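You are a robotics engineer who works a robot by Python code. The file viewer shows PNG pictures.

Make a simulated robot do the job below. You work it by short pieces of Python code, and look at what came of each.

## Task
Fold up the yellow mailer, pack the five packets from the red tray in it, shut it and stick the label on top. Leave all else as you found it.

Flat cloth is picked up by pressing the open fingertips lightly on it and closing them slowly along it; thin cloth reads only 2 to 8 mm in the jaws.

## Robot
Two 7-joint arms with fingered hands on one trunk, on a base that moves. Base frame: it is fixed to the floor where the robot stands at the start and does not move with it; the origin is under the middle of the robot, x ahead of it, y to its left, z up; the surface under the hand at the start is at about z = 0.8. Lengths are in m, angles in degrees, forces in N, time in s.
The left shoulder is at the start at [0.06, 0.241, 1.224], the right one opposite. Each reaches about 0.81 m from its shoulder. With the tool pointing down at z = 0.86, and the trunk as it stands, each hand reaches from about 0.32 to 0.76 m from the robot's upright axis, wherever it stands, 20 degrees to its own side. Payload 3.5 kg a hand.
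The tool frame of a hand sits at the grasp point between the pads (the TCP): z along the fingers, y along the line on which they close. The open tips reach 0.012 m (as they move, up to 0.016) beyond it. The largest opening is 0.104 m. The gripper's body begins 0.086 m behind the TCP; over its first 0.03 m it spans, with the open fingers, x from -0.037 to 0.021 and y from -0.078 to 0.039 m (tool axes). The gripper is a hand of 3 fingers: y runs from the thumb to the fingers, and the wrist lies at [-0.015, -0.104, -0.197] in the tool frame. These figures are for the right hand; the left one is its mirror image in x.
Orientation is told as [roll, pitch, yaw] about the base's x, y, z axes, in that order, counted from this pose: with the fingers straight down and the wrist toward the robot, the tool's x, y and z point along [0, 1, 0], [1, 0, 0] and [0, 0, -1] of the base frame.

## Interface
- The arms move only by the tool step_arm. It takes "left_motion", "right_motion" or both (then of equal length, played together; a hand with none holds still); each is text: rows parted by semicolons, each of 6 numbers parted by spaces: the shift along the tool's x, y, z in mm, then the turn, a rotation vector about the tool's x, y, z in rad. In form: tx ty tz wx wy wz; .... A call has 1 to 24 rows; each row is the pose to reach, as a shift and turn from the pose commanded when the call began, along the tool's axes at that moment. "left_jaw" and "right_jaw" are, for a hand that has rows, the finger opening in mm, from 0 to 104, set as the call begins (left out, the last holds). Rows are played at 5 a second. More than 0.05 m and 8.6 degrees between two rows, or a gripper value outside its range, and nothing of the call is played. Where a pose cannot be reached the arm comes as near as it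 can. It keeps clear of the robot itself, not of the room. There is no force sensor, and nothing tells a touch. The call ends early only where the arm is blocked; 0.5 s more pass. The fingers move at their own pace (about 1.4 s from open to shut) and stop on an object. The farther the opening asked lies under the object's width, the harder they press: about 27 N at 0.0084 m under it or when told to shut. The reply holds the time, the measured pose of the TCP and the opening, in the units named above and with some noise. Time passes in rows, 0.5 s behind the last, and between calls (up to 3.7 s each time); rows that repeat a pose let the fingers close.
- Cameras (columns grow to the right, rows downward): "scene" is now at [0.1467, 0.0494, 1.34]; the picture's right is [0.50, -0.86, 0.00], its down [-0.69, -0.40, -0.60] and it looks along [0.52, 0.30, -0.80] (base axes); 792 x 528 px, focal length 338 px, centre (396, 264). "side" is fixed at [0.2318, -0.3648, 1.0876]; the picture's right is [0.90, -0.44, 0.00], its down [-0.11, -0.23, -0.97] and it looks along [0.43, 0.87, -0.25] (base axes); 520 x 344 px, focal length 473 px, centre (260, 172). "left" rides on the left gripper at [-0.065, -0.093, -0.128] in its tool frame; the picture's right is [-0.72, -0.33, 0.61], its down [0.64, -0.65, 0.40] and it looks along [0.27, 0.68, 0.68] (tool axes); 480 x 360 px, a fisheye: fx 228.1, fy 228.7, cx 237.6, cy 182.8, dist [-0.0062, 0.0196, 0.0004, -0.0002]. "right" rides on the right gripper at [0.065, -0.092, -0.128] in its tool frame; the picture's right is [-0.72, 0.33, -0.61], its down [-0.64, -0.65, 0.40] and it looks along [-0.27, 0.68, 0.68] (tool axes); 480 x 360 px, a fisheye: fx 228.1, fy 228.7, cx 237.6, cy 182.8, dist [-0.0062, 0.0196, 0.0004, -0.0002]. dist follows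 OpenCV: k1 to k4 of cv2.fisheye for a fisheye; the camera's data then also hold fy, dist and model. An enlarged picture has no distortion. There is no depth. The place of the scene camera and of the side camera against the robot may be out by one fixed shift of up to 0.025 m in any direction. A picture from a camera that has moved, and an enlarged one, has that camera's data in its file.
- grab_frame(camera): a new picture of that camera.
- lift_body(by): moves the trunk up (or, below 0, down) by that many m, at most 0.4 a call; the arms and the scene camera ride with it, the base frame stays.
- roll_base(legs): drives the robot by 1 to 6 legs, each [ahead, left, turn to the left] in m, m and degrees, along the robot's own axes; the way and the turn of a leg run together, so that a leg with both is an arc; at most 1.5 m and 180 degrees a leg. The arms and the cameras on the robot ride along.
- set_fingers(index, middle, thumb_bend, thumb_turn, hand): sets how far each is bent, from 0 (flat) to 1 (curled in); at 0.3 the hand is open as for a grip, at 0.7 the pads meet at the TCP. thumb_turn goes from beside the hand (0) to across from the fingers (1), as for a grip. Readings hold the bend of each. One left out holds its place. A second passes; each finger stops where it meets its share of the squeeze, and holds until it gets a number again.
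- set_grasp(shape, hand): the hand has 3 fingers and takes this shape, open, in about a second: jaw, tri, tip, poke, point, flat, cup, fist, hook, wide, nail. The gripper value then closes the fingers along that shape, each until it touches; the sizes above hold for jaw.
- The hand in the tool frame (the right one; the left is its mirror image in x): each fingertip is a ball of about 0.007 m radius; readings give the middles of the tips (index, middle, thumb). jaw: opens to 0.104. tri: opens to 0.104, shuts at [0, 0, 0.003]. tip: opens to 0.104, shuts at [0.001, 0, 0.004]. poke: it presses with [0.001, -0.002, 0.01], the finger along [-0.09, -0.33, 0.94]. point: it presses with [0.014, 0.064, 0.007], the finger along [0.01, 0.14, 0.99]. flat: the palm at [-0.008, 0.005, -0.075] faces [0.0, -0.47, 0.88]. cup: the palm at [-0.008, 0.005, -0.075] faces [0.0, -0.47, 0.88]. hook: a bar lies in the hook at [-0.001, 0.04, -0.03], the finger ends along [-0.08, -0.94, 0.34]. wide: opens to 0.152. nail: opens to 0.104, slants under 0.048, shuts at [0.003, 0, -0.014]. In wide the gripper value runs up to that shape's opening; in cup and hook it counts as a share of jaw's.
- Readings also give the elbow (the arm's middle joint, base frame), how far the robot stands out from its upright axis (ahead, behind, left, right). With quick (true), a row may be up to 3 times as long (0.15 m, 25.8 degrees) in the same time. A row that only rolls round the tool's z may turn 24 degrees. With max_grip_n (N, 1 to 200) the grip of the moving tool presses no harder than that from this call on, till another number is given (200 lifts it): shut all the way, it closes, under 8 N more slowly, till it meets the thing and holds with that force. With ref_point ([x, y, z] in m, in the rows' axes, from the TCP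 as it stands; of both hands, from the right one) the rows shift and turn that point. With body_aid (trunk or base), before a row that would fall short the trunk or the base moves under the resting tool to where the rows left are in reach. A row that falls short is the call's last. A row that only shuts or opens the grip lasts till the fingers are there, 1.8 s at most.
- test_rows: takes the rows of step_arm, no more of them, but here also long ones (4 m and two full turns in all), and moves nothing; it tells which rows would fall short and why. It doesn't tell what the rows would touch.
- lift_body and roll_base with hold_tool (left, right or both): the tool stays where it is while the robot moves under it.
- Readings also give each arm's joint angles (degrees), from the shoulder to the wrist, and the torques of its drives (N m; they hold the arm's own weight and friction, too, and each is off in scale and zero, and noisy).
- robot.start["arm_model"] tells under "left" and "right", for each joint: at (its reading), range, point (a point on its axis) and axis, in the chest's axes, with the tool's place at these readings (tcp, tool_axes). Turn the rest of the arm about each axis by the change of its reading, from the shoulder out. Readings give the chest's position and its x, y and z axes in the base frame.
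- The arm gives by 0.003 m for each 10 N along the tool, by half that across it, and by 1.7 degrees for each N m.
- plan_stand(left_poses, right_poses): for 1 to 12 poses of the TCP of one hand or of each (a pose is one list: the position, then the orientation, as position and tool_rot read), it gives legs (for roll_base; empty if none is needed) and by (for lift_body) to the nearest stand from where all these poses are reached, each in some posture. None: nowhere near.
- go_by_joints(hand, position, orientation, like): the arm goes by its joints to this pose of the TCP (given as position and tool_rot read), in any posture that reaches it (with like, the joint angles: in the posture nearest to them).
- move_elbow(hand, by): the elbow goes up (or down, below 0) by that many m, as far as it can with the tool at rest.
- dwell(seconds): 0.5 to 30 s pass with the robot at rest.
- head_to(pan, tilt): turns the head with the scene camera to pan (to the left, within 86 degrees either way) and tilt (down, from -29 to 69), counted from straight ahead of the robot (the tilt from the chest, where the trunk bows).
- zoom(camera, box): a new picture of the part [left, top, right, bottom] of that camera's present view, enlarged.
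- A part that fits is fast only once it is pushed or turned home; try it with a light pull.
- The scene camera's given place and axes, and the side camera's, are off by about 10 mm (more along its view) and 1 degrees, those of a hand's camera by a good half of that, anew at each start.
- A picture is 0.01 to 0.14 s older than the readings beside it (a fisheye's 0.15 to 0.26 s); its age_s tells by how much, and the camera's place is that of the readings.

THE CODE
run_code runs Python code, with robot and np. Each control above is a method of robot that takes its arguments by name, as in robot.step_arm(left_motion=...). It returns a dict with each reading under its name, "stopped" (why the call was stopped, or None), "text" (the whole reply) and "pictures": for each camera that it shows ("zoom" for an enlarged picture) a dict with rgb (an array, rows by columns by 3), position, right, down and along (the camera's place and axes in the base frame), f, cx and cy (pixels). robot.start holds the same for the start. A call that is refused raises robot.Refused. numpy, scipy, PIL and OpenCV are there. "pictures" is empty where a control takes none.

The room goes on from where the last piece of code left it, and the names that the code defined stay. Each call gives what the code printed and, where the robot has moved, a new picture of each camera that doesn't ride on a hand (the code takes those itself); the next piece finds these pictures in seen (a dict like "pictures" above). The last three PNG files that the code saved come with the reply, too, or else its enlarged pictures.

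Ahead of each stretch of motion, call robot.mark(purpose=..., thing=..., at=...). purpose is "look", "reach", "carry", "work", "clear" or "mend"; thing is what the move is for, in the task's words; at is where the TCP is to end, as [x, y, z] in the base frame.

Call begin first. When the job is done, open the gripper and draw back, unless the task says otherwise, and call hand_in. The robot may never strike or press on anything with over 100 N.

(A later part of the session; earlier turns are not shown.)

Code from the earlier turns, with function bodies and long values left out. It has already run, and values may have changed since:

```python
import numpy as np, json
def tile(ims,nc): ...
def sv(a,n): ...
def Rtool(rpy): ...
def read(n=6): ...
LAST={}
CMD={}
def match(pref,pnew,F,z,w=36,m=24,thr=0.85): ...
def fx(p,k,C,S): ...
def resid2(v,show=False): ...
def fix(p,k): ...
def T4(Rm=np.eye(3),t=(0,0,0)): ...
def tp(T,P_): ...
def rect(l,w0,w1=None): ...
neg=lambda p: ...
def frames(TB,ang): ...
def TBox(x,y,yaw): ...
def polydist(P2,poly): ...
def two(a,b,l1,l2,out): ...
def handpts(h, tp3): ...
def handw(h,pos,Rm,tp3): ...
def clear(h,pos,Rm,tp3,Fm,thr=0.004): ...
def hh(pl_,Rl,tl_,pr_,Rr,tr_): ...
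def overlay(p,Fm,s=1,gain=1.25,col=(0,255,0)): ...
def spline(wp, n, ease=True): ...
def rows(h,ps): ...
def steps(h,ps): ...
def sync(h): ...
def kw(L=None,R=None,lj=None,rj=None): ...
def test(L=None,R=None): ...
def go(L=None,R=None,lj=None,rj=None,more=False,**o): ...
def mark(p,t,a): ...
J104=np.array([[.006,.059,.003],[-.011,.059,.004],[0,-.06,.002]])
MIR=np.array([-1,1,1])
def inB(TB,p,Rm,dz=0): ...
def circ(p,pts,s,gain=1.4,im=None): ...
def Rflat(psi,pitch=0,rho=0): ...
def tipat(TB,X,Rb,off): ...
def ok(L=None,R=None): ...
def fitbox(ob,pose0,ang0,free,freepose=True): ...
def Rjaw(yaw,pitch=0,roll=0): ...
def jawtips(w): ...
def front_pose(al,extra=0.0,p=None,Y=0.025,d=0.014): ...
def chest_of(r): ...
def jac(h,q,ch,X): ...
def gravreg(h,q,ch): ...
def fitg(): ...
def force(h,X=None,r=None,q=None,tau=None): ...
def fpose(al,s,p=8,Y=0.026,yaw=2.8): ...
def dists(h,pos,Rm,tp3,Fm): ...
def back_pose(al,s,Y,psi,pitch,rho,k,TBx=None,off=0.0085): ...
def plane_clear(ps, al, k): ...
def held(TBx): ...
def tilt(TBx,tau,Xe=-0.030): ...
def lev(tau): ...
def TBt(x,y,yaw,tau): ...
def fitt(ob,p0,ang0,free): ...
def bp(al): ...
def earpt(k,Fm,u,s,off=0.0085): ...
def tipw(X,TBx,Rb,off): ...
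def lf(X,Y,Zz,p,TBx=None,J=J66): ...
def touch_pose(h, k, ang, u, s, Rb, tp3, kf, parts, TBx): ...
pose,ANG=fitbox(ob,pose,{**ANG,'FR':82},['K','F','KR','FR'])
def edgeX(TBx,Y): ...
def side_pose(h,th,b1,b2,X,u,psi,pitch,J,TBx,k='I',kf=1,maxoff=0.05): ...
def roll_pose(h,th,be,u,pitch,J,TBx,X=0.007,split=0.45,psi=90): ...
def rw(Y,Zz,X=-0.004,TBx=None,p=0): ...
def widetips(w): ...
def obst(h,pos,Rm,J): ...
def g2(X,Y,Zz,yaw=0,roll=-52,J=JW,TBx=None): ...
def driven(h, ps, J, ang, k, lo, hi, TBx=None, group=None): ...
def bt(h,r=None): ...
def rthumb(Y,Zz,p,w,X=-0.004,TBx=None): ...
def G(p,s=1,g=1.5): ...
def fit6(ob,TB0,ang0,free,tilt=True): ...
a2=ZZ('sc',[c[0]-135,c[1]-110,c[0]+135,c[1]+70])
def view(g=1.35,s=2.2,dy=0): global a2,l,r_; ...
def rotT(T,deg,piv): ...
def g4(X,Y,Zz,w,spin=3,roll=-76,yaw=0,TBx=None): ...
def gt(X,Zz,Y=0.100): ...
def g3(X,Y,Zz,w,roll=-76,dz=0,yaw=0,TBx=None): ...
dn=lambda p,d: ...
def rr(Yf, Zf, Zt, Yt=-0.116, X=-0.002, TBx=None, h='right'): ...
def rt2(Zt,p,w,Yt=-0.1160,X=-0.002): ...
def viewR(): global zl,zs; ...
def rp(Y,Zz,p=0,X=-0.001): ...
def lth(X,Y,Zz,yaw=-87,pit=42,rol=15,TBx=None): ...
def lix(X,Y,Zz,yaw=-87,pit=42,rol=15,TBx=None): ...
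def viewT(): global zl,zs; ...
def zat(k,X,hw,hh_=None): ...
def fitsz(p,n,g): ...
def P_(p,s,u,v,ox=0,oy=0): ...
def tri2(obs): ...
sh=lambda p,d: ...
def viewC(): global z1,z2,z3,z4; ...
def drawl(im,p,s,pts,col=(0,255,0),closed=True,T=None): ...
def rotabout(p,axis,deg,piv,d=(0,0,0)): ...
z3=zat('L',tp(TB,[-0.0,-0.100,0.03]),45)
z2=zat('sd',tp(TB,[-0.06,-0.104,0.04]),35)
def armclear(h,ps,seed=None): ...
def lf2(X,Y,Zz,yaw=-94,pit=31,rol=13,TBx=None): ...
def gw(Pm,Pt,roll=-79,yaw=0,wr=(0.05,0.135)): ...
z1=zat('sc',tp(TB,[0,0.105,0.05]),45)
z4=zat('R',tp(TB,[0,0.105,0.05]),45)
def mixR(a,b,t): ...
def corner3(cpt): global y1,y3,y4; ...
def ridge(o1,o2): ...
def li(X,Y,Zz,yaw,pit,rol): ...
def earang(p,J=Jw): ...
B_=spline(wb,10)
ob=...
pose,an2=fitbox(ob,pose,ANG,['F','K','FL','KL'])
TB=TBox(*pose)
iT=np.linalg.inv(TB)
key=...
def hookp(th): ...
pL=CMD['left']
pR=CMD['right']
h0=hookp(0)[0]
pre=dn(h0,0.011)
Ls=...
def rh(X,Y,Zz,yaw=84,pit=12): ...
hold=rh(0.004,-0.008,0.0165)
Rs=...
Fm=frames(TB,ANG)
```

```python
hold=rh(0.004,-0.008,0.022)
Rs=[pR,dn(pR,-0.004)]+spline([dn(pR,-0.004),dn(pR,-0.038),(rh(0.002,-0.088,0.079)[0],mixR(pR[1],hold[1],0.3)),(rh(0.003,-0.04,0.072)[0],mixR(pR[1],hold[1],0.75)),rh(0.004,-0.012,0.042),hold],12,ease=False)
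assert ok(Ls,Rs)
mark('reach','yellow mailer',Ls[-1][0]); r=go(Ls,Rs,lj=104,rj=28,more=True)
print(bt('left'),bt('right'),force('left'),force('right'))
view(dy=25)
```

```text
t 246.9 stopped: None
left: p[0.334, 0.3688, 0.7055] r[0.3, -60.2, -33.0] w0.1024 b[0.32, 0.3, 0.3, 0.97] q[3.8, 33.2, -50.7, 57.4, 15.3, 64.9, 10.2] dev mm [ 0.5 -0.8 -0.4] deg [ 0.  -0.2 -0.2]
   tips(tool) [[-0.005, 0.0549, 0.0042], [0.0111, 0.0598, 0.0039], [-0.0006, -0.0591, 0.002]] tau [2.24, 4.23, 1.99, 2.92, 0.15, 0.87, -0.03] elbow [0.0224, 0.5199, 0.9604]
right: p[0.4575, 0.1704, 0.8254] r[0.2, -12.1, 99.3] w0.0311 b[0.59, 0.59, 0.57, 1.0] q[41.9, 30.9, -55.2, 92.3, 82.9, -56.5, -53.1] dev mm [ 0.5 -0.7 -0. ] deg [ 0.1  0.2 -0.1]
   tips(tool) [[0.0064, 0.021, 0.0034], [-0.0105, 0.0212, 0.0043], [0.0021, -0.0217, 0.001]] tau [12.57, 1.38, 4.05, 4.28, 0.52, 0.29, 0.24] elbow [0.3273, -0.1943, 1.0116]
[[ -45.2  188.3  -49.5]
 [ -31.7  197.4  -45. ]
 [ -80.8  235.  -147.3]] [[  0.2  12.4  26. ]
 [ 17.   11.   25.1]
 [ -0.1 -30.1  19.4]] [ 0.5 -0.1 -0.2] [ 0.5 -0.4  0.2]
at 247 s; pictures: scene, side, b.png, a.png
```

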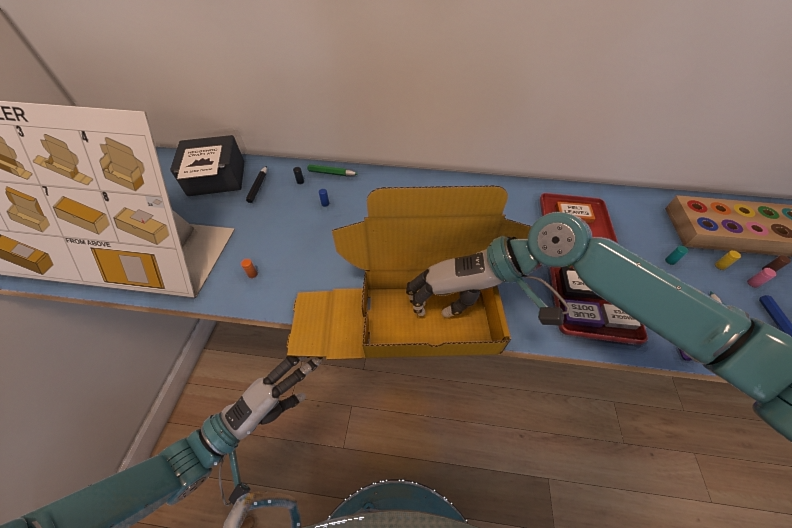

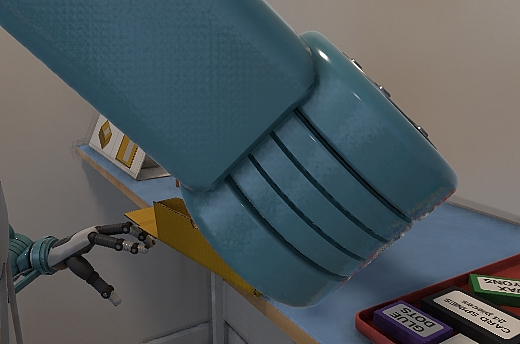

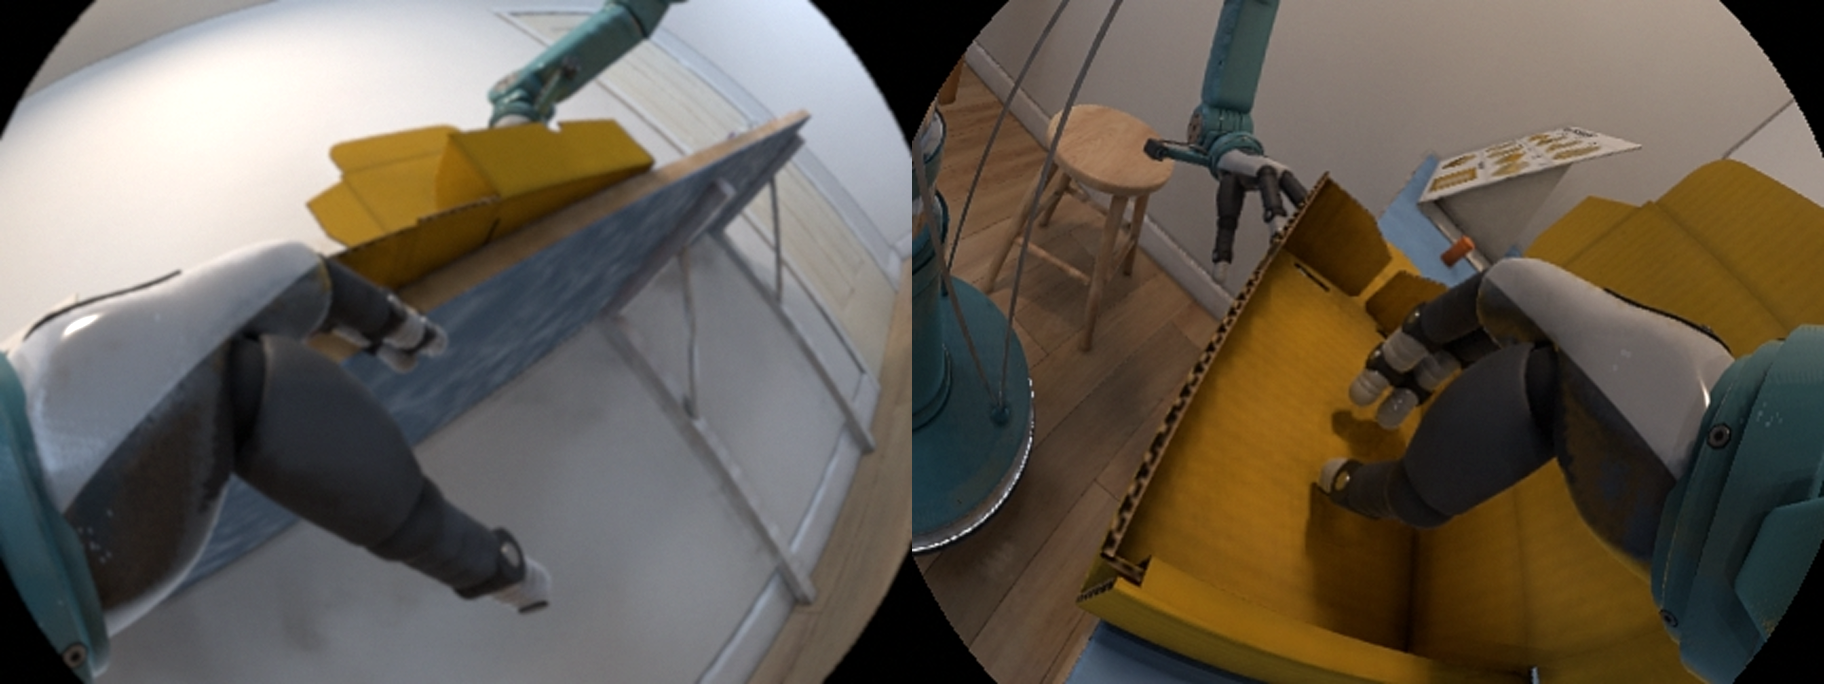

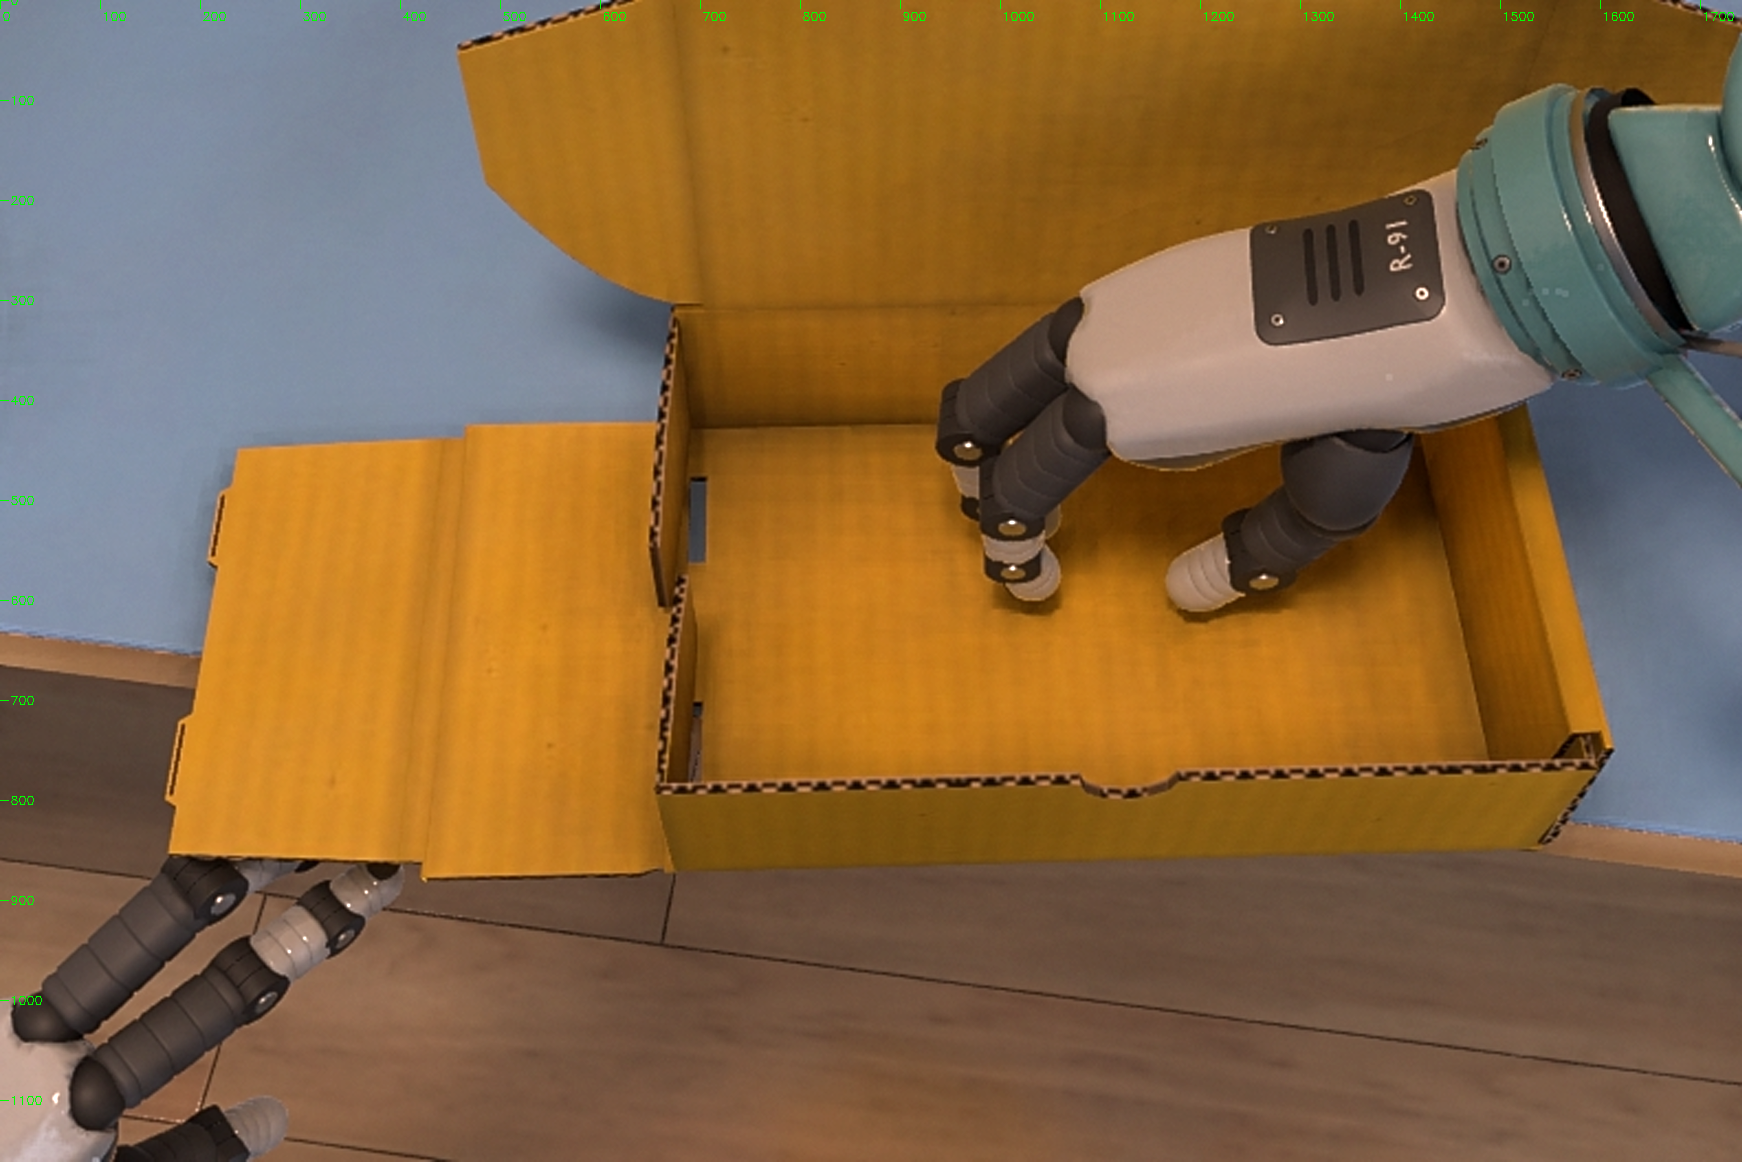

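```python
ob=[(a2,2.2,660,790,'F',(0.057,-0.1045,0)),(a2,2.2,1595,764,'F',(0.057,0.1045,0)),(a2,2.2,675,308,'K',(0.0575,0.1045,0)),(a2,2.2,238,450,'LI',(0.0545,-0.058,0.0015)),(a2,2.2,467,426,'LO',(0.057,-0.065,0.0015)),
    (a2,2.2,169,853,'LI',(0.0545,0.058,0.0015)),(a2,2.2,422,877,'LO',(0.057,0.065,0.0015)),(a2,2.2,1548,843,'RO',(0,-0.065,0)),(a2,2.2,685,577,'FL',(0.0595,0.04,0)),(a2,2.2,653,545,'KL',(0.0595,-0.04,0))]
pose,an2=fitbox(ob,pose,ANG,['F','K','FL','KL']); TB=TBox(*pose); iT=np.linalg.inv(TB); ANG.update(an2)
key=np.array([(0,-0.025,.021,48,60),(12,-0.023,.023,52,57),(25,-0.018,.028,58,52),(40,-0.011,.035,66,45),(60,-0.003,.042,78,36),(87,.005,.046,90,28)])
pL=CMD['left']; pR=CMD['right']
ths=[0,4,9,15,21,27,33,39,45,51,57,63,69,74,79,83,86]
hk=[hookp(t) for t in ths]
Ls=[pL,(pL[0]*0.6+0.4*dn(hk[0][0],0.011)[0],pL[1]),dn(hk[0][0],0.009),dn(hk[0][0],0.005)]+[h[0] for h in hk]
Rs=[rh(0.004,-0.008,z) for z in (0.020,0.015,0.009,0.003,-0.0005)]
for t,h in zip(ths,hk): print(t,h[2],clear('left',*h[0],J104,frames(TB,h[1]),0.005))
assert ok(Ls,Rs)
mark('work','yellow mailer',Ls[-1][0]); r=go(Ls,Rs,rj=0,more=True)
print(bt('left'),bt('right'),force('left'),force('right'))
view(dy=25)
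```

```text
pose [ 0.4508  0.1773 15.431 ] {'F': 84.4, 'FR': 91.0, 'FL': 94.0, 'K': 90.6, 'lid': -0.5, 'DR': 2.5, 'KR': 91.0, 'KL': 85.6, 'RO': 90.0, 'RS': 90.0, 'RI': 90.0, 'DL': -0.8, 'LO': 0.0} res [0.6 0.9 0.9 1.3 0.6 1.6 1.2 2.1 0.7 0.1]
0 ('middle1', array([51., 49.]), 36) ['LI/middle1:-0', 'LI/middle:-0']
4 ('middle1', array([54., 47.]), 35) ['LI/middle1:-0', 'LI/middle:-0']
9 ('middle1', array([57., 45.]), 33) ['LI/middle1:0', 'LI/middle:0']
15 ('middle1', array([61., 41.]), 28) ['LI/middle1:0', 'LI/middle:0']
21 ('middle', array([60., 34.]), 23) ['LI/middle1:2', 'LI/middle:-0']
27 ('middle', array([58., 28.]), 20) ['LI/middle:0']
33 ('middle', array([56., 22.]), 16) ['LI/index:3', 'LI/middle:-0']
39 ('middle', array([60., 17.]), 13) ['LI/index:-0', 'LI/middle:-0']
45 ('index', array([33., 25.]), 13) ['LI/index:0', 'LI/middle:1']
51 ('index', array([37., 23.]), 13) ['LI/index:0', 'LI/middle:3']
57 ('index', array([40., 21.]), 12) ['LI/index:0', 'LI/middle:3']
63 ('index', array([42., 19.]), 11) ['LI/index:-0', 'LI/middle:3']
69 ('index', array([43., 17.]), 11) ['LI/index:-0', 'LI/middle:2']
74 ('index', array([45., 16.]), 10) ['LI/index:0', 'LI/middle:1']
79 ('index', array([46., 14.]), 9) ['LI/index:-0', 'LI/middle:0']
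83 ('index', array([46., 13.]), 8) ['LI/index:-0', 'LI/middle:-0']
86 ('middle', array([46., -5.]), 8) ['LI/index:0', 'LI/middle:-0']
t 252.1 stopped: None
left: p[0.3965, 0.3463, 0.8869] r[0.3, -28.5, -74.7] w0.103 b[0.32, 0.3, 0.3, 0.97] q[62.5, 60.4, -87.3, 101.6, -34.3, 36.7, 84.7] dev mm [-0.5 -0.7 -0.1] deg [-0.1 -0.3 -0.4]
   tips(tool) [[-0.005, 0.0549, 0.0042], [0.0111, 0.0598, 0.0039], [-0.0006, -0.0591, 0.002]] tau [8.89, 2.57, 5.55, 2.07, 0.63, 0.1, 0.04] elbow [0.1381, 0.6502, 1.1292]
right: p[0.4595, 0.1702, 0.813] r[-0.4, -12.8, 99.3] w0.0 b[0.69, 0.72, 0.74, 1.0] q[40.8, 30.2, -54.8, 89.8, 83.9, -55.3, -56.5] dev mm [ 2.6  0.2 10.1] deg [ 0.9 -0.3 -0.2]
   tips(tool) [[0.0067, 0.0052, 0.0049], [-0.0085, -0.0006, 0.0023], [0.0, -0.0013, 0.0008]] tau [4.02, 2.88, -2.65, -0.26, -1.14, -1.3, 0.09] elbow [0.3236, -0.1893, 1.0072]
[[-12.5 127.1 108.9]
 [  3.6 123.  111.6]
 [ -7.9 228.4  56.4]] [[  0.5  -2.3   8.8]
 [ 14.9 -10.1  10.2]
 [  6.4 -10.2  11.4]] [-0.7  1.2  0.3] [ 2.8 -3.  20.9]
at 252 s; pictures: scene, side, b.png, a.png
```

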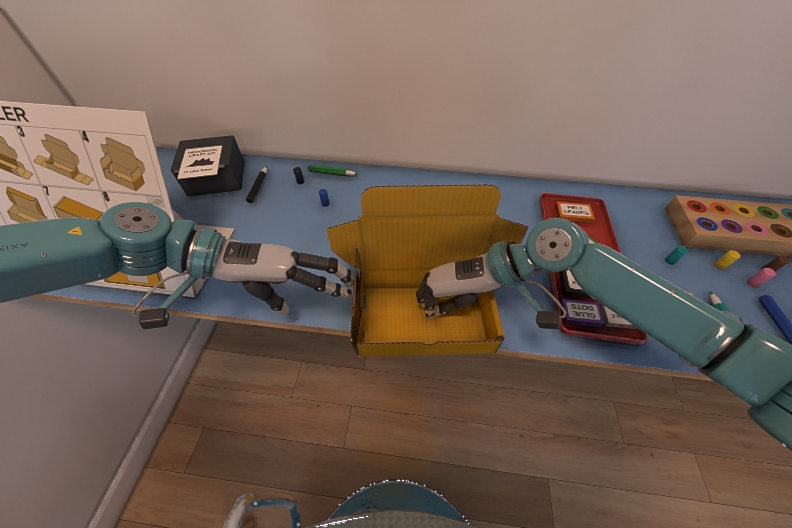

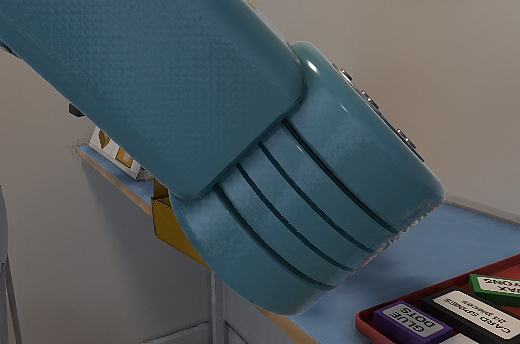

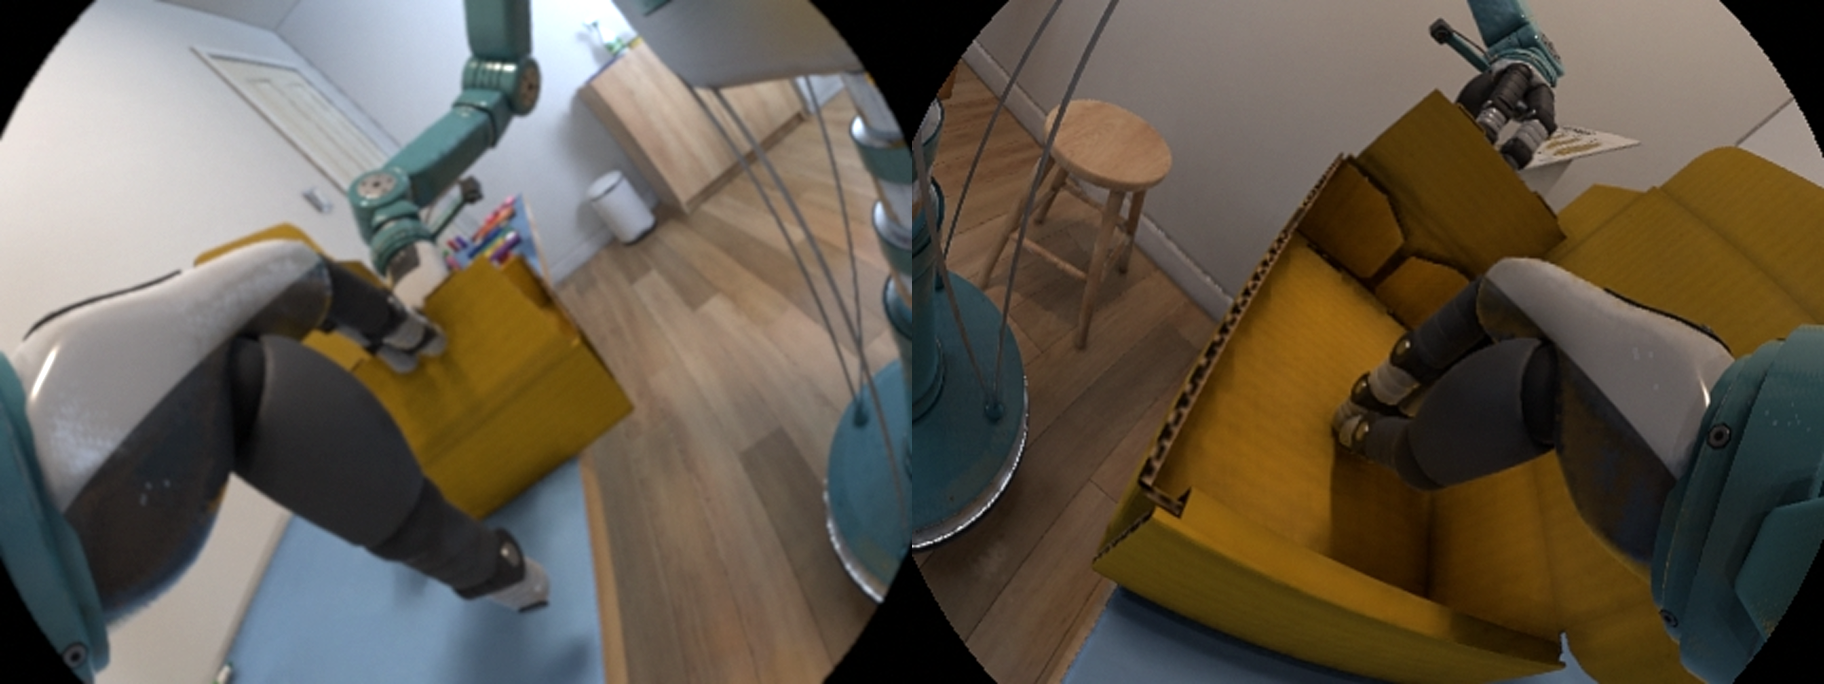

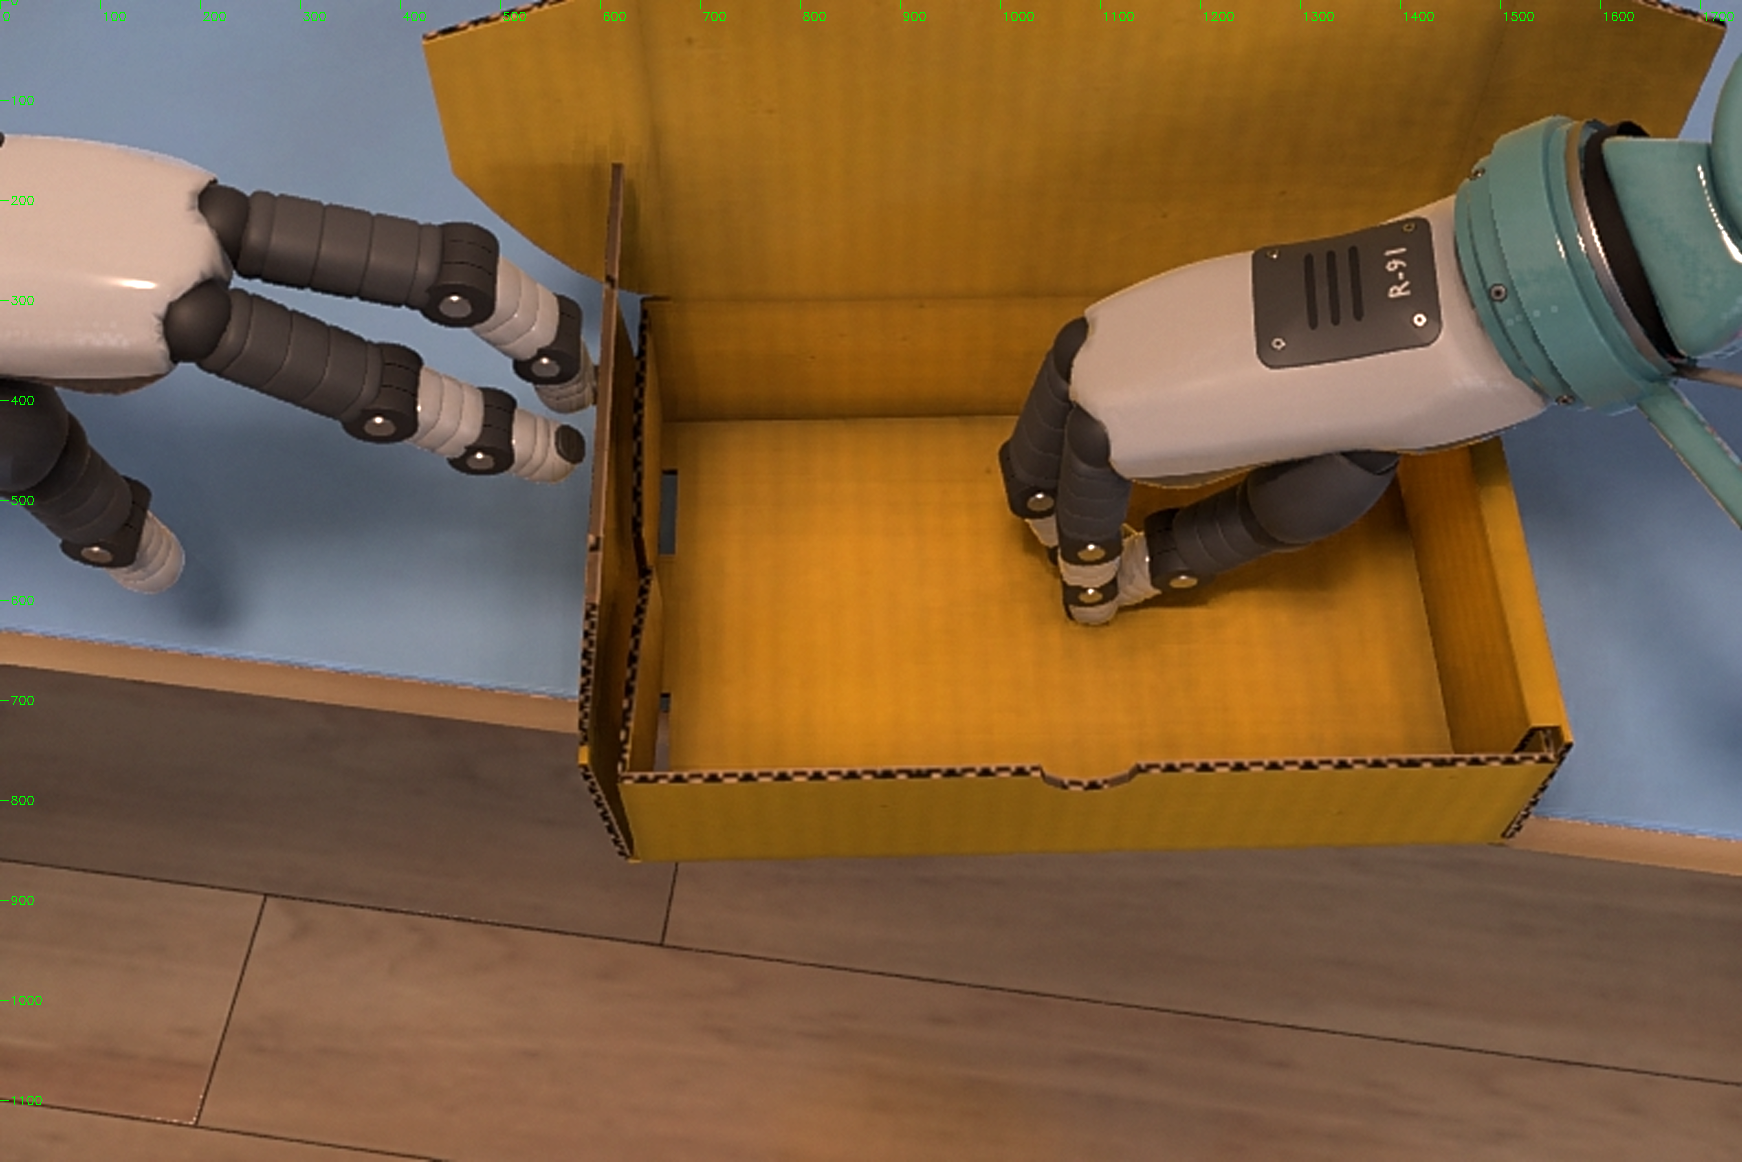

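```python
ob=[(a2,2.2,622,778,'F',(0.057,-0.1045,0)),(a2,2.2,1553,757,'F',(0.057,0.1045,0)),(a2,2.2,645,299,'K',(0.0575,0.1045,0)),(a2,2.2,617,165,'LI',(0.0545,-0.058,0)),(a2,2.2,592,603,'LI',(0.0545,0.058,0)),
    (a2,2.2,585,765,'LO',(0.057,0.065,0)),(a2,2.2,627,856,'LO',(0,0.065,0)),(a2,2.2,1510,838,'RO',(0,-0.065,0)),(a2,2.2,677,470,'base',(0.048,0.0985,0.0015)),(a2,2.2,424,39,'DL',(0.0485,-0.1,0))]
pose,an2=fitbox(ob,pose,{**ANG,'LO':85},['F','K','LO','LS']); TB=TBox(*pose); iT=np.linalg.inv(TB); ANG.update(an2); ANG['LS']=0
print(bt('left'),bt('right'),[round(edgeX(TB,Y),4) for Y in (-0.108,0,0.104)])
JR=np.array(LAST['right_fingertips']); Rm_=(np.array(LAST['right_position']),Rtool(LAST['right_tool_rot']))
J46=widetips(0.046)
for be,u,pit in ((90,.044,28),(100,.044,27),(112,.044,26),(124,.044,25),(136,.043,24),(148,.042,23),(160,.041,22),(172,.040,21),(184,.039,20)):
    ps,ang=roll_pose('left',90,be,u,pit,J46,TB,X=0.007)
    th_=tp(iT,ps[0]+ps[1]@(J46[2]*MIR))
    print(be,np.round(tp(iT,ps[0])*1000),np.round(th_*1000),clear('left',*ps,J46,frames(TB,ang),0.004),hh(*ps,J46,*Rm_,JR)[0],clear('right',*Rm_,JR,{k:v for k,v in frames(TB,ang).items() if k=='LI'},0.03)[:2],obst('left',*ps,J46)['card'])
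```

```text
pose [ 0.4506  0.1851 15.1418] {'F': 84.7, 'FR': 91.0, 'FL': 94.0, 'K': 90.7, 'lid': -0.5, 'DR': 2.5, 'KR': 91.0, 'KL': 85.6, 'RO': 90.0, 'RS': 90.0, 'RI': 90.0, 'DL': -0.8, 'LO': 85.0, 'LS': 11.8} res [0.2 0.2 0.6 0.1 0.3 0.2 1.4 1.1 2.  0.2]
[[-14.9 119.4 108.9]
 [  1.2 115.3 111.6]
 [-10.8 220.7  56.4]] [[ -1.3  -9.9   8.8]
 [ 13.2 -17.7  10.2]
 [  4.6 -17.8  11.4]] [-0.0574, -0.0406, -0.0244]
90 [ -4. 146.  99.] [ -4. 172.  82.] ['LI/index:1', 'LI/middle:-0'] 103 ['table/index:2'] 94
100 [ -4. 138. 101.] [ -4. 164.  84.] ['LI/index:1', 'LI/middle:0'] 95 ['table/index:2'] 100
112 [ -4. 128. 100.] [ -4. 155.  84.] ['LI/index:1', 'LI/middle:-0'] 85 ['table/index:2'] 107
124 [ -4. 118.  98.] [ -4. 145.  82.] ['LI/index:1', 'LI/middle:-0'] 75 ['table/index:2'] 114
136 [ -4. 110.  93.] [ -4. 138.  78.] ['LI/index:1', 'LI/middle:-0'] 67 ['table/index:2'] 120
148 [ -4. 104.  87.] [ -4. 131.  72.] ['LI/index:1', 'LI/middle:-0'] 59 ['table/index:2'] 125
160 [-4. 99. 79.] [ -4. 127.  65.] ['LI/index:1', 'LI/middle:-0'] 53 ['table/index:2'] 128
172 [-4. 96. 72.] [ -4. 124.  58.] ['LI/index:1', 'LI/middle:-0'] 48 ['table/index:2'] 131
184 [-4. 94. 63.] [ -4. 122.  50.] ['LI/index:1', 'LI/middle:0'] 44 ['table/index:2'] 133
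at 252 s; pictures: none, as the robot has not moved
```

```python
sched=[(97,.045,28),(101,.045,28),(107,.044,27),(114,.044,26),(122,.044,25),(131,.043,24.5),(140,.043,24),(149,.042,23),(158,.041,22),(167,.040,21),(175,.039,20.5),(182,.038,20),(187,.037,19)]
Ls=[]
for i,(be,u,pit) in enumerate(sched):
    w=max(0.046,0.104-0.074*(0.2*(i+1)+0.15))
    Ls.append(roll_pose('left',89,be,u,pit,widetips(w),TB,X=0.007)[0])
print(np.round(tp(iT,Ls[-1][0]+Ls[-1][1]@(J46[2]*MIR))*1000,1))
assert ok(Ls)
mark('work','yellow mailer',Ls[-1][0]); r=go(Ls,lj=46,more=True)
print(bt('left'),bt('right'),force('left'),force('right'))
def viewL():
    global z1,z2,z3,z4
    view(dy=25); cpl=tp(TB,[-0.055,0.098,0.05])
    z1=zat('sc',tp(TB,[-0.02,0.09,0.04]),34); z2=zat('sd',cpl,34); z3=zat('L',cpl,55); z4=zat('R',tp(TB,[-0.04,0.09,0.045]),55)
    sv(tile([fitsz(z1,640,1.9),fitsz(z2,640,2.0),fitsz(z3,640,1.9),fitsz(z4,640,2.0)],2),'b.png')
viewL()
```

```text
[ -4.  125.4  49.1]
t 255.2 stopped: None
left: p[0.4216, 0.2758, 0.8643] r[0.2, -19.4, -75.1] w0.0479 b[0.52, 0.51, 0.5, 1.0] q[76.2, 46.1, -103.6, 101.3, -50.7, 23.5, 107.5] dev mm [ 0.2 -1.8  1.7] deg [-0.3 -0.3 -0.2]
   tips(tool) [[-0.0064, 0.0307, 0.0039], [0.0113, 0.0319, 0.0042], [-0.0005, -0.0312, 0.0028]] tau [9.33, 2.04, 4.99, 1.51, 0.13, -0.09, -0.01] elbow [0.214, 0.6135, 1.1386]
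right: p[0.4594, 0.1702, 0.813] r[-0.4, -12.8, 99.3] w0.0 b[0.69, 0.72, 0.74, 1.0] q[40.8, 30.2, -54.8, 89.8, 83.8, -55.3, -56.5] dev mm [ 2.5  0.2 10.1] deg [ 0.9 -0.3 -0.2]
   tips(tool) [[0.0067, 0.0052, 0.0049], [-0.0085, -0.0006, 0.0023], [0.0, -0.0013, 0.0008]] tau [3.3, 3.55, -3.08, -0.09, -1.12, -1.33, 0.04] elbow [0.3236, -0.1893, 1.0072]
[[-10.8  64.8  70.3]
 [  6.9  63.6  70.5]
 [ -4.7 123.6  50.8]] [[ -1.4  -9.9   8.8]
 [ 13.1 -17.7  10.2]
 [  4.5 -17.8  11.4]] [ 0.1 -0.8  1.8] [ 3.3 -2.8 21.3]
at 256 s; pictures: scene, side, a.png, b.png
```

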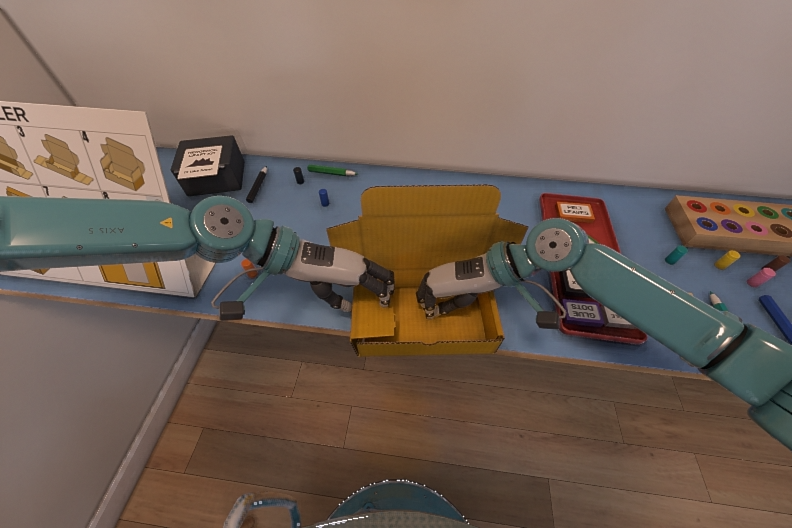

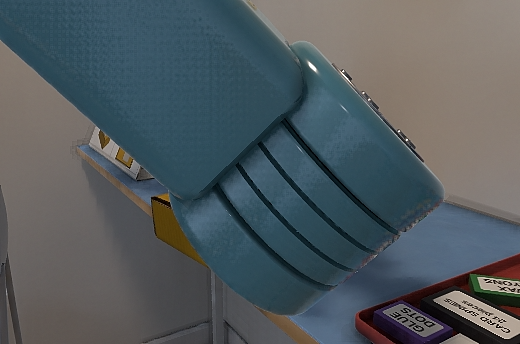

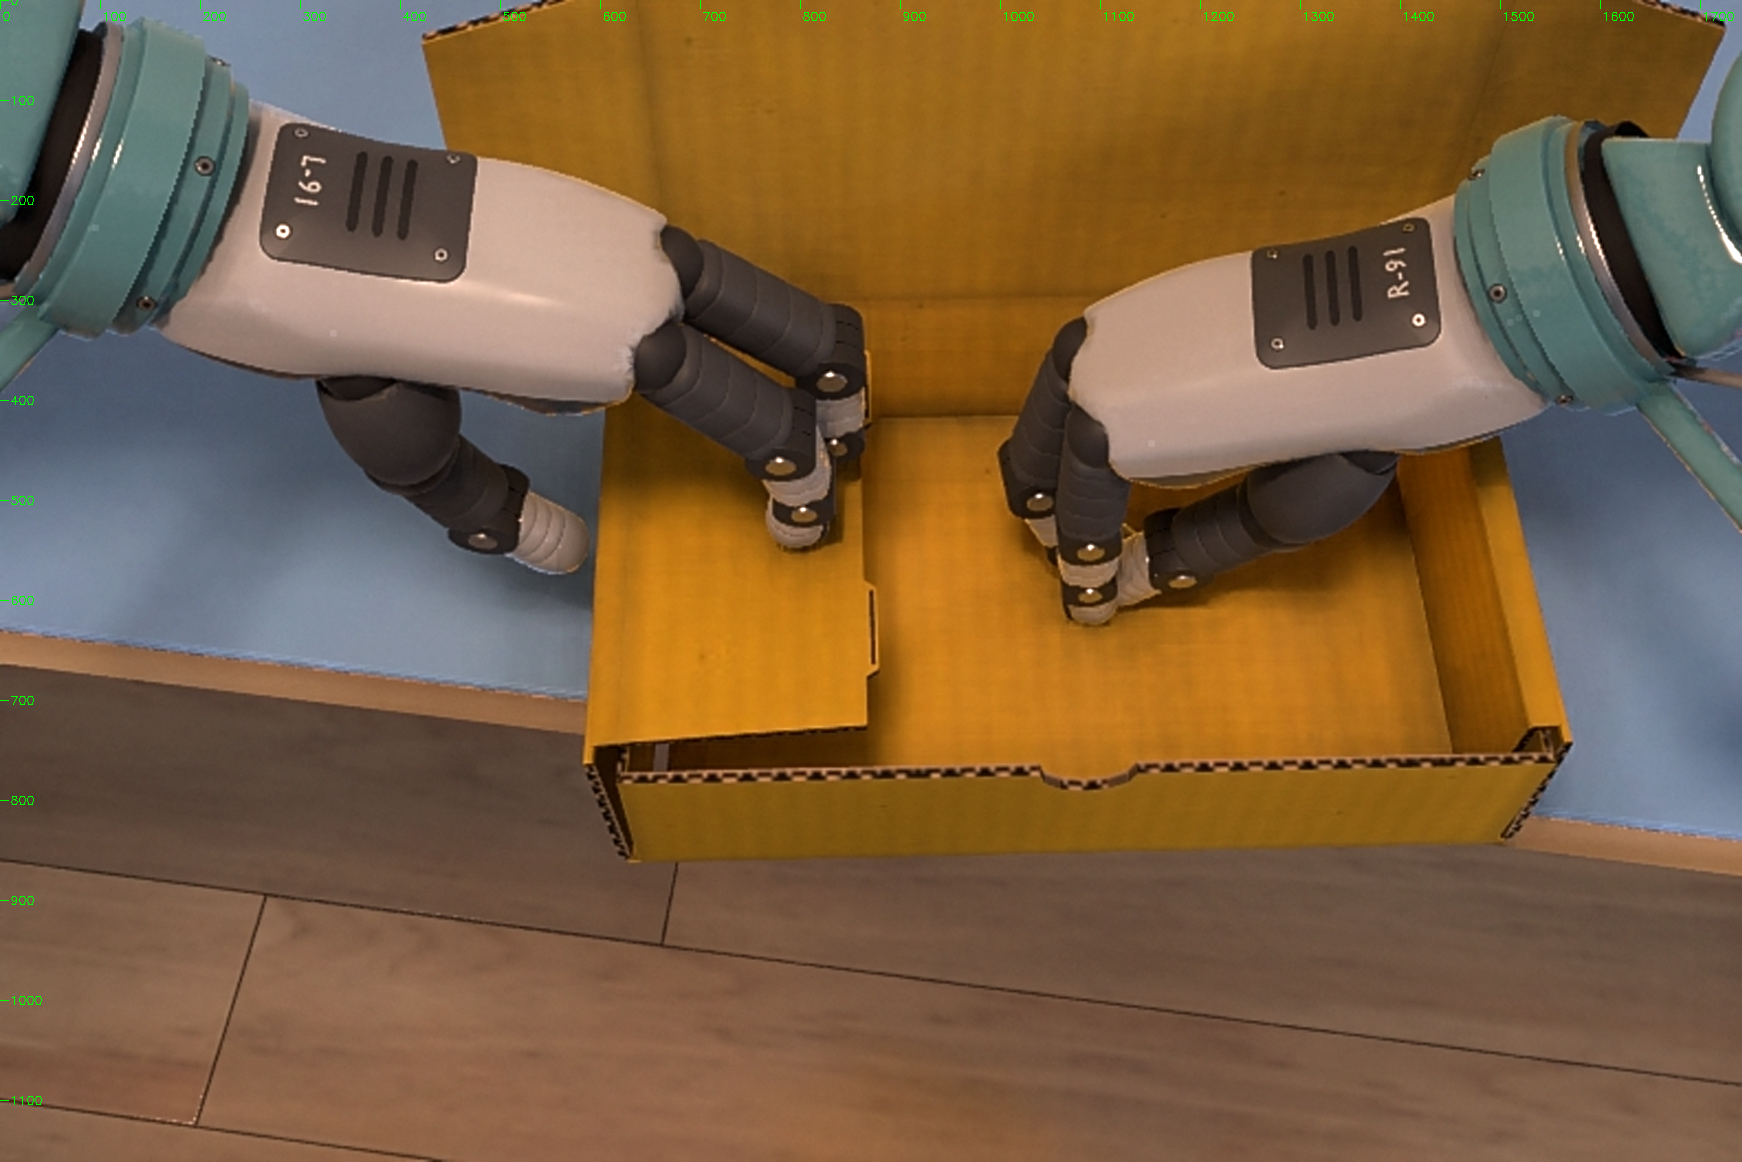

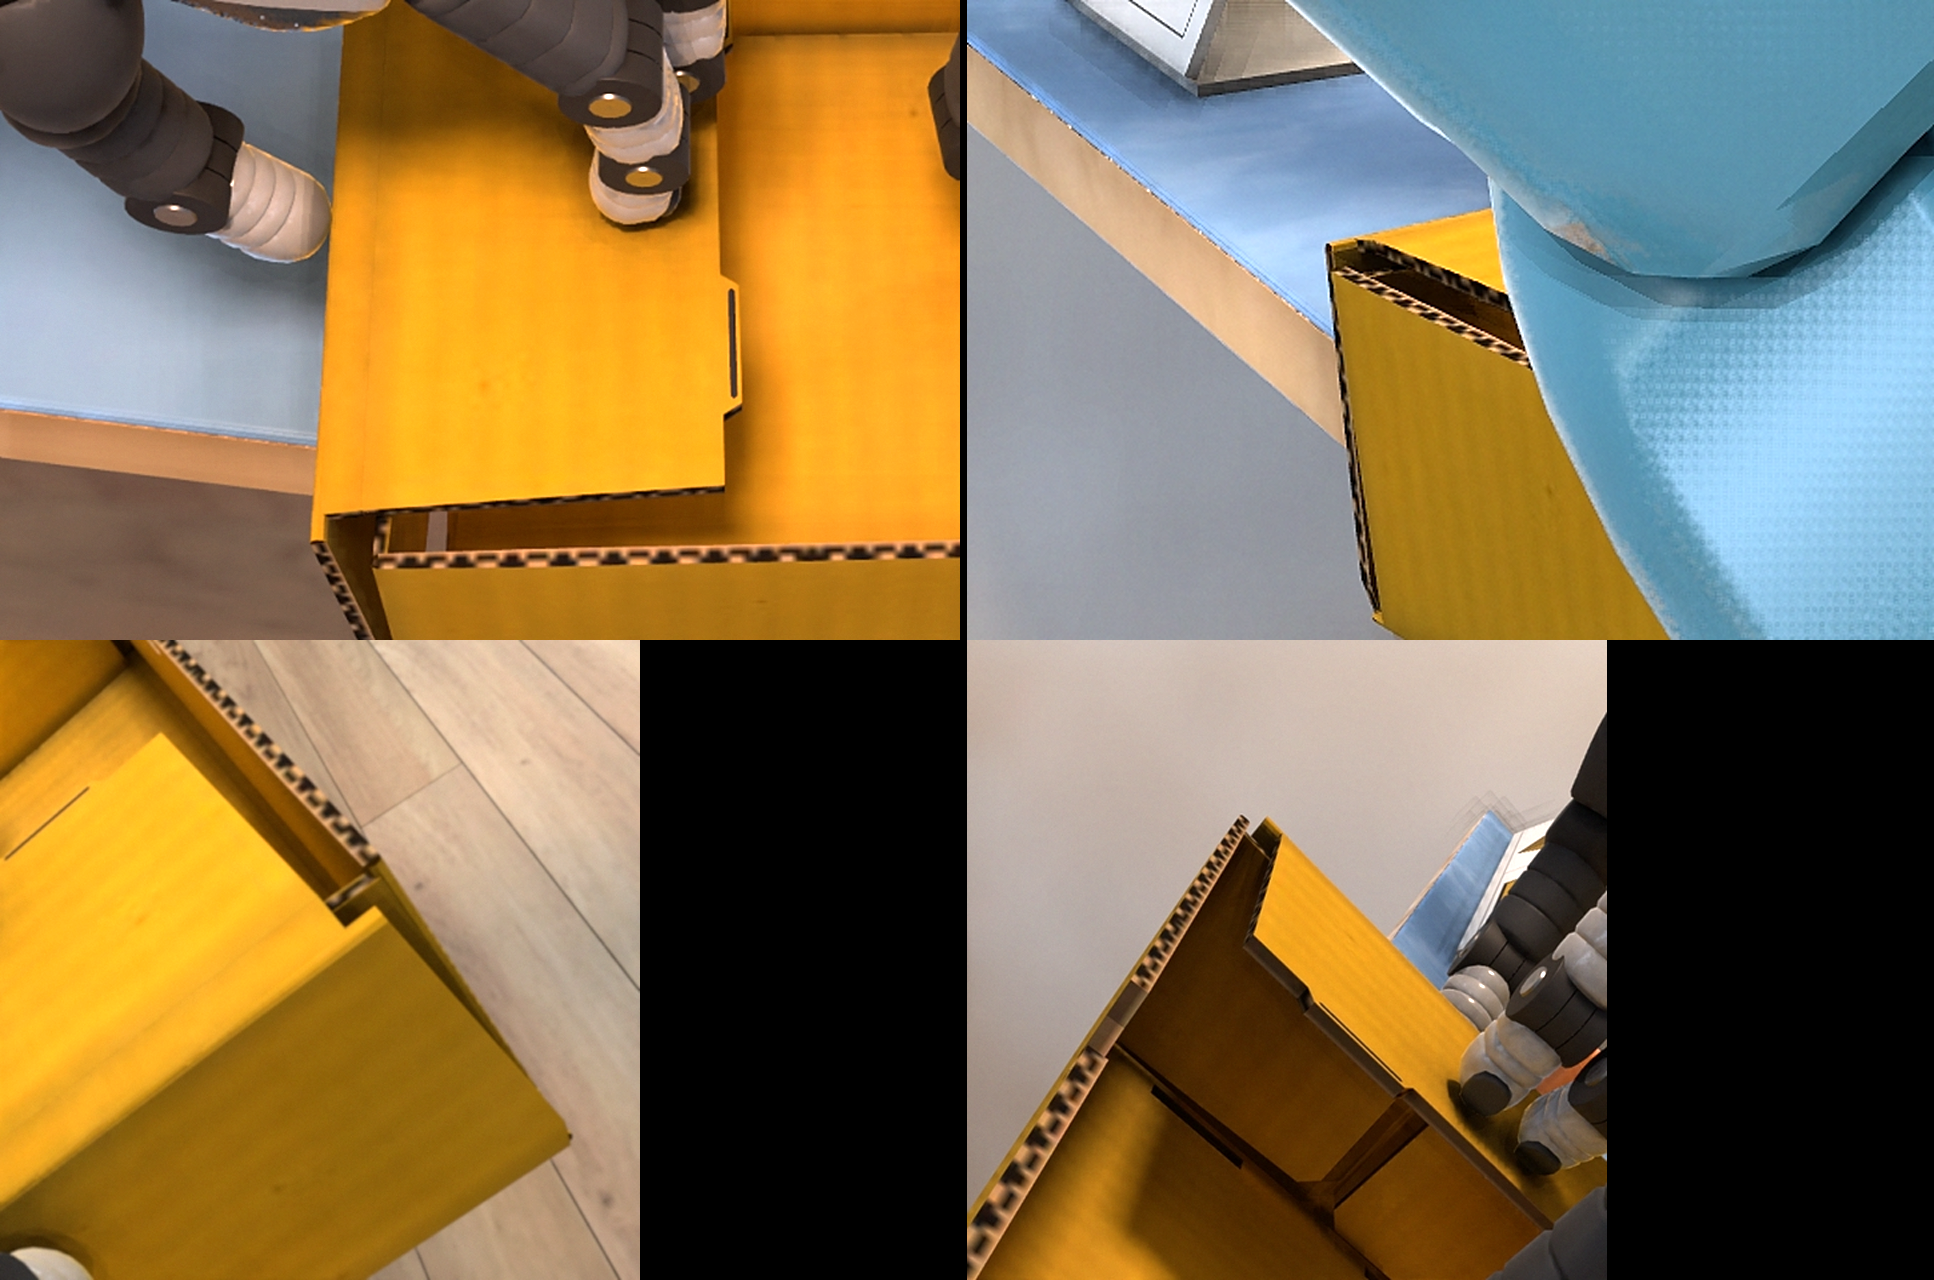

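```python
def lth2(Y,Zz,p,w,X=-0.003): return tipat(TB,(X,Y,Zz),Rjaw(-90,p),widetips(w)[2]*MIR)
Ls=[lth2(0.1170,0.0505,21,0.031),lth2(0.1163,0.050,20,0.031),lth2(0.1160,0.049,16,0.031),lth2(0.1160,0.048,11,0.031),lth2(0.1160,0.046,6,0.031),lth2(0.1160,0.043,2,0.031),lth2(0.1160,0.039,0,0.031),lth2(0.1160,0.035,0,0.031),lth2(0.1160,0.032,0,0.031)]
for p in Ls: print(np.round(tp(iT,p[0]+p[1]@(widetips(0.031)[0]*MIR))*1000,1),hh(*p,widetips(0.031),*Rm_,JR)[0],clear('left',*p,widetips(0.031),{k:v for k,v in frames(TB,ANG).items() if k in('lid','DL','K')},0.01),obst('left',*p,J46)['card'])
assert ok(Ls)
mark('work','yellow mailer',Ls[-1][0]); r=go(Ls,lj=31,more=True)
print(bt('left'),bt('right'),force('left'),force('right'))
viewL()
```

```text
[-9.  73.7 66.6] 49 [] 128
[-9.  72.7 65.3] 48 [] 131
[-9.  71.5 61.3] 43 [] 142
[-9.  70.6 56.3] 38 [] 156
[-9.  70.  50.3] 33 [] 170
[-9.  69.8 44.1] 29 [] 182
[-9.  69.8 38.5] 28 [] 187
[-9.  69.8 34.5] 27 [] 186
[-9.  69.8 31.5] 27 [] 186
t 257.9 stopped: None
left: p[0.4247, 0.2723, 0.8383] r[0.6, -0.1, -75.1] w0.0304 b[0.6, 0.6, 0.57, 1.0] q[100.5, 26.6, -134.5, 100.8, -63.7, 12.5, 139.9] dev mm [ 1.1 -1.2  2.8] deg [ 0.1 -0.6 -0.2]
   tips(tool) [[-0.0063, 0.021, 0.0032], [0.0116, 0.0201, 0.0034], [-0.0004, -0.0251, 0.0032]] tau [9.75, -0.2, 4.0, -0.08, 0.09, -0.22, 0.01] elbow [0.2962, 0.547, 1.2251]
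right: p[0.4594, 0.1702, 0.8131] r[-0.4, -12.8, 99.3] w0.0 b[0.69, 0.72, 0.74, 1.0] q[40.7, 30.0, -54.9, 89.3, 83.9, -55.2, -56.9] dev mm [ 2.5  0.2 10.2] deg [ 0.9 -0.3 -0.2]
   tips(tool) [[0.007, 0.0048, 0.0051], [-0.0085, -0.0006, 0.0023], [0.0, -0.0013, 0.0008]] tau [3.85, 3.1, -2.25, -0.65, -1.08, -1.34, 0.04] elbow [0.3257, -0.1902, 1.0079]
[[ -8.6  69.9  34.6]
 [  9.3  70.7  34.6]
 [ -2.5 116.   34.6]] [[ -1.7 -10.2   8.6]
 [ 13.1 -17.7  10.3]
 [  4.5 -17.8  11.5]] [-1.   1.7  5.9] [ 2.6 -2.5 20.8]
at 258 s; pictures: scene, side, a.png, b.png
```

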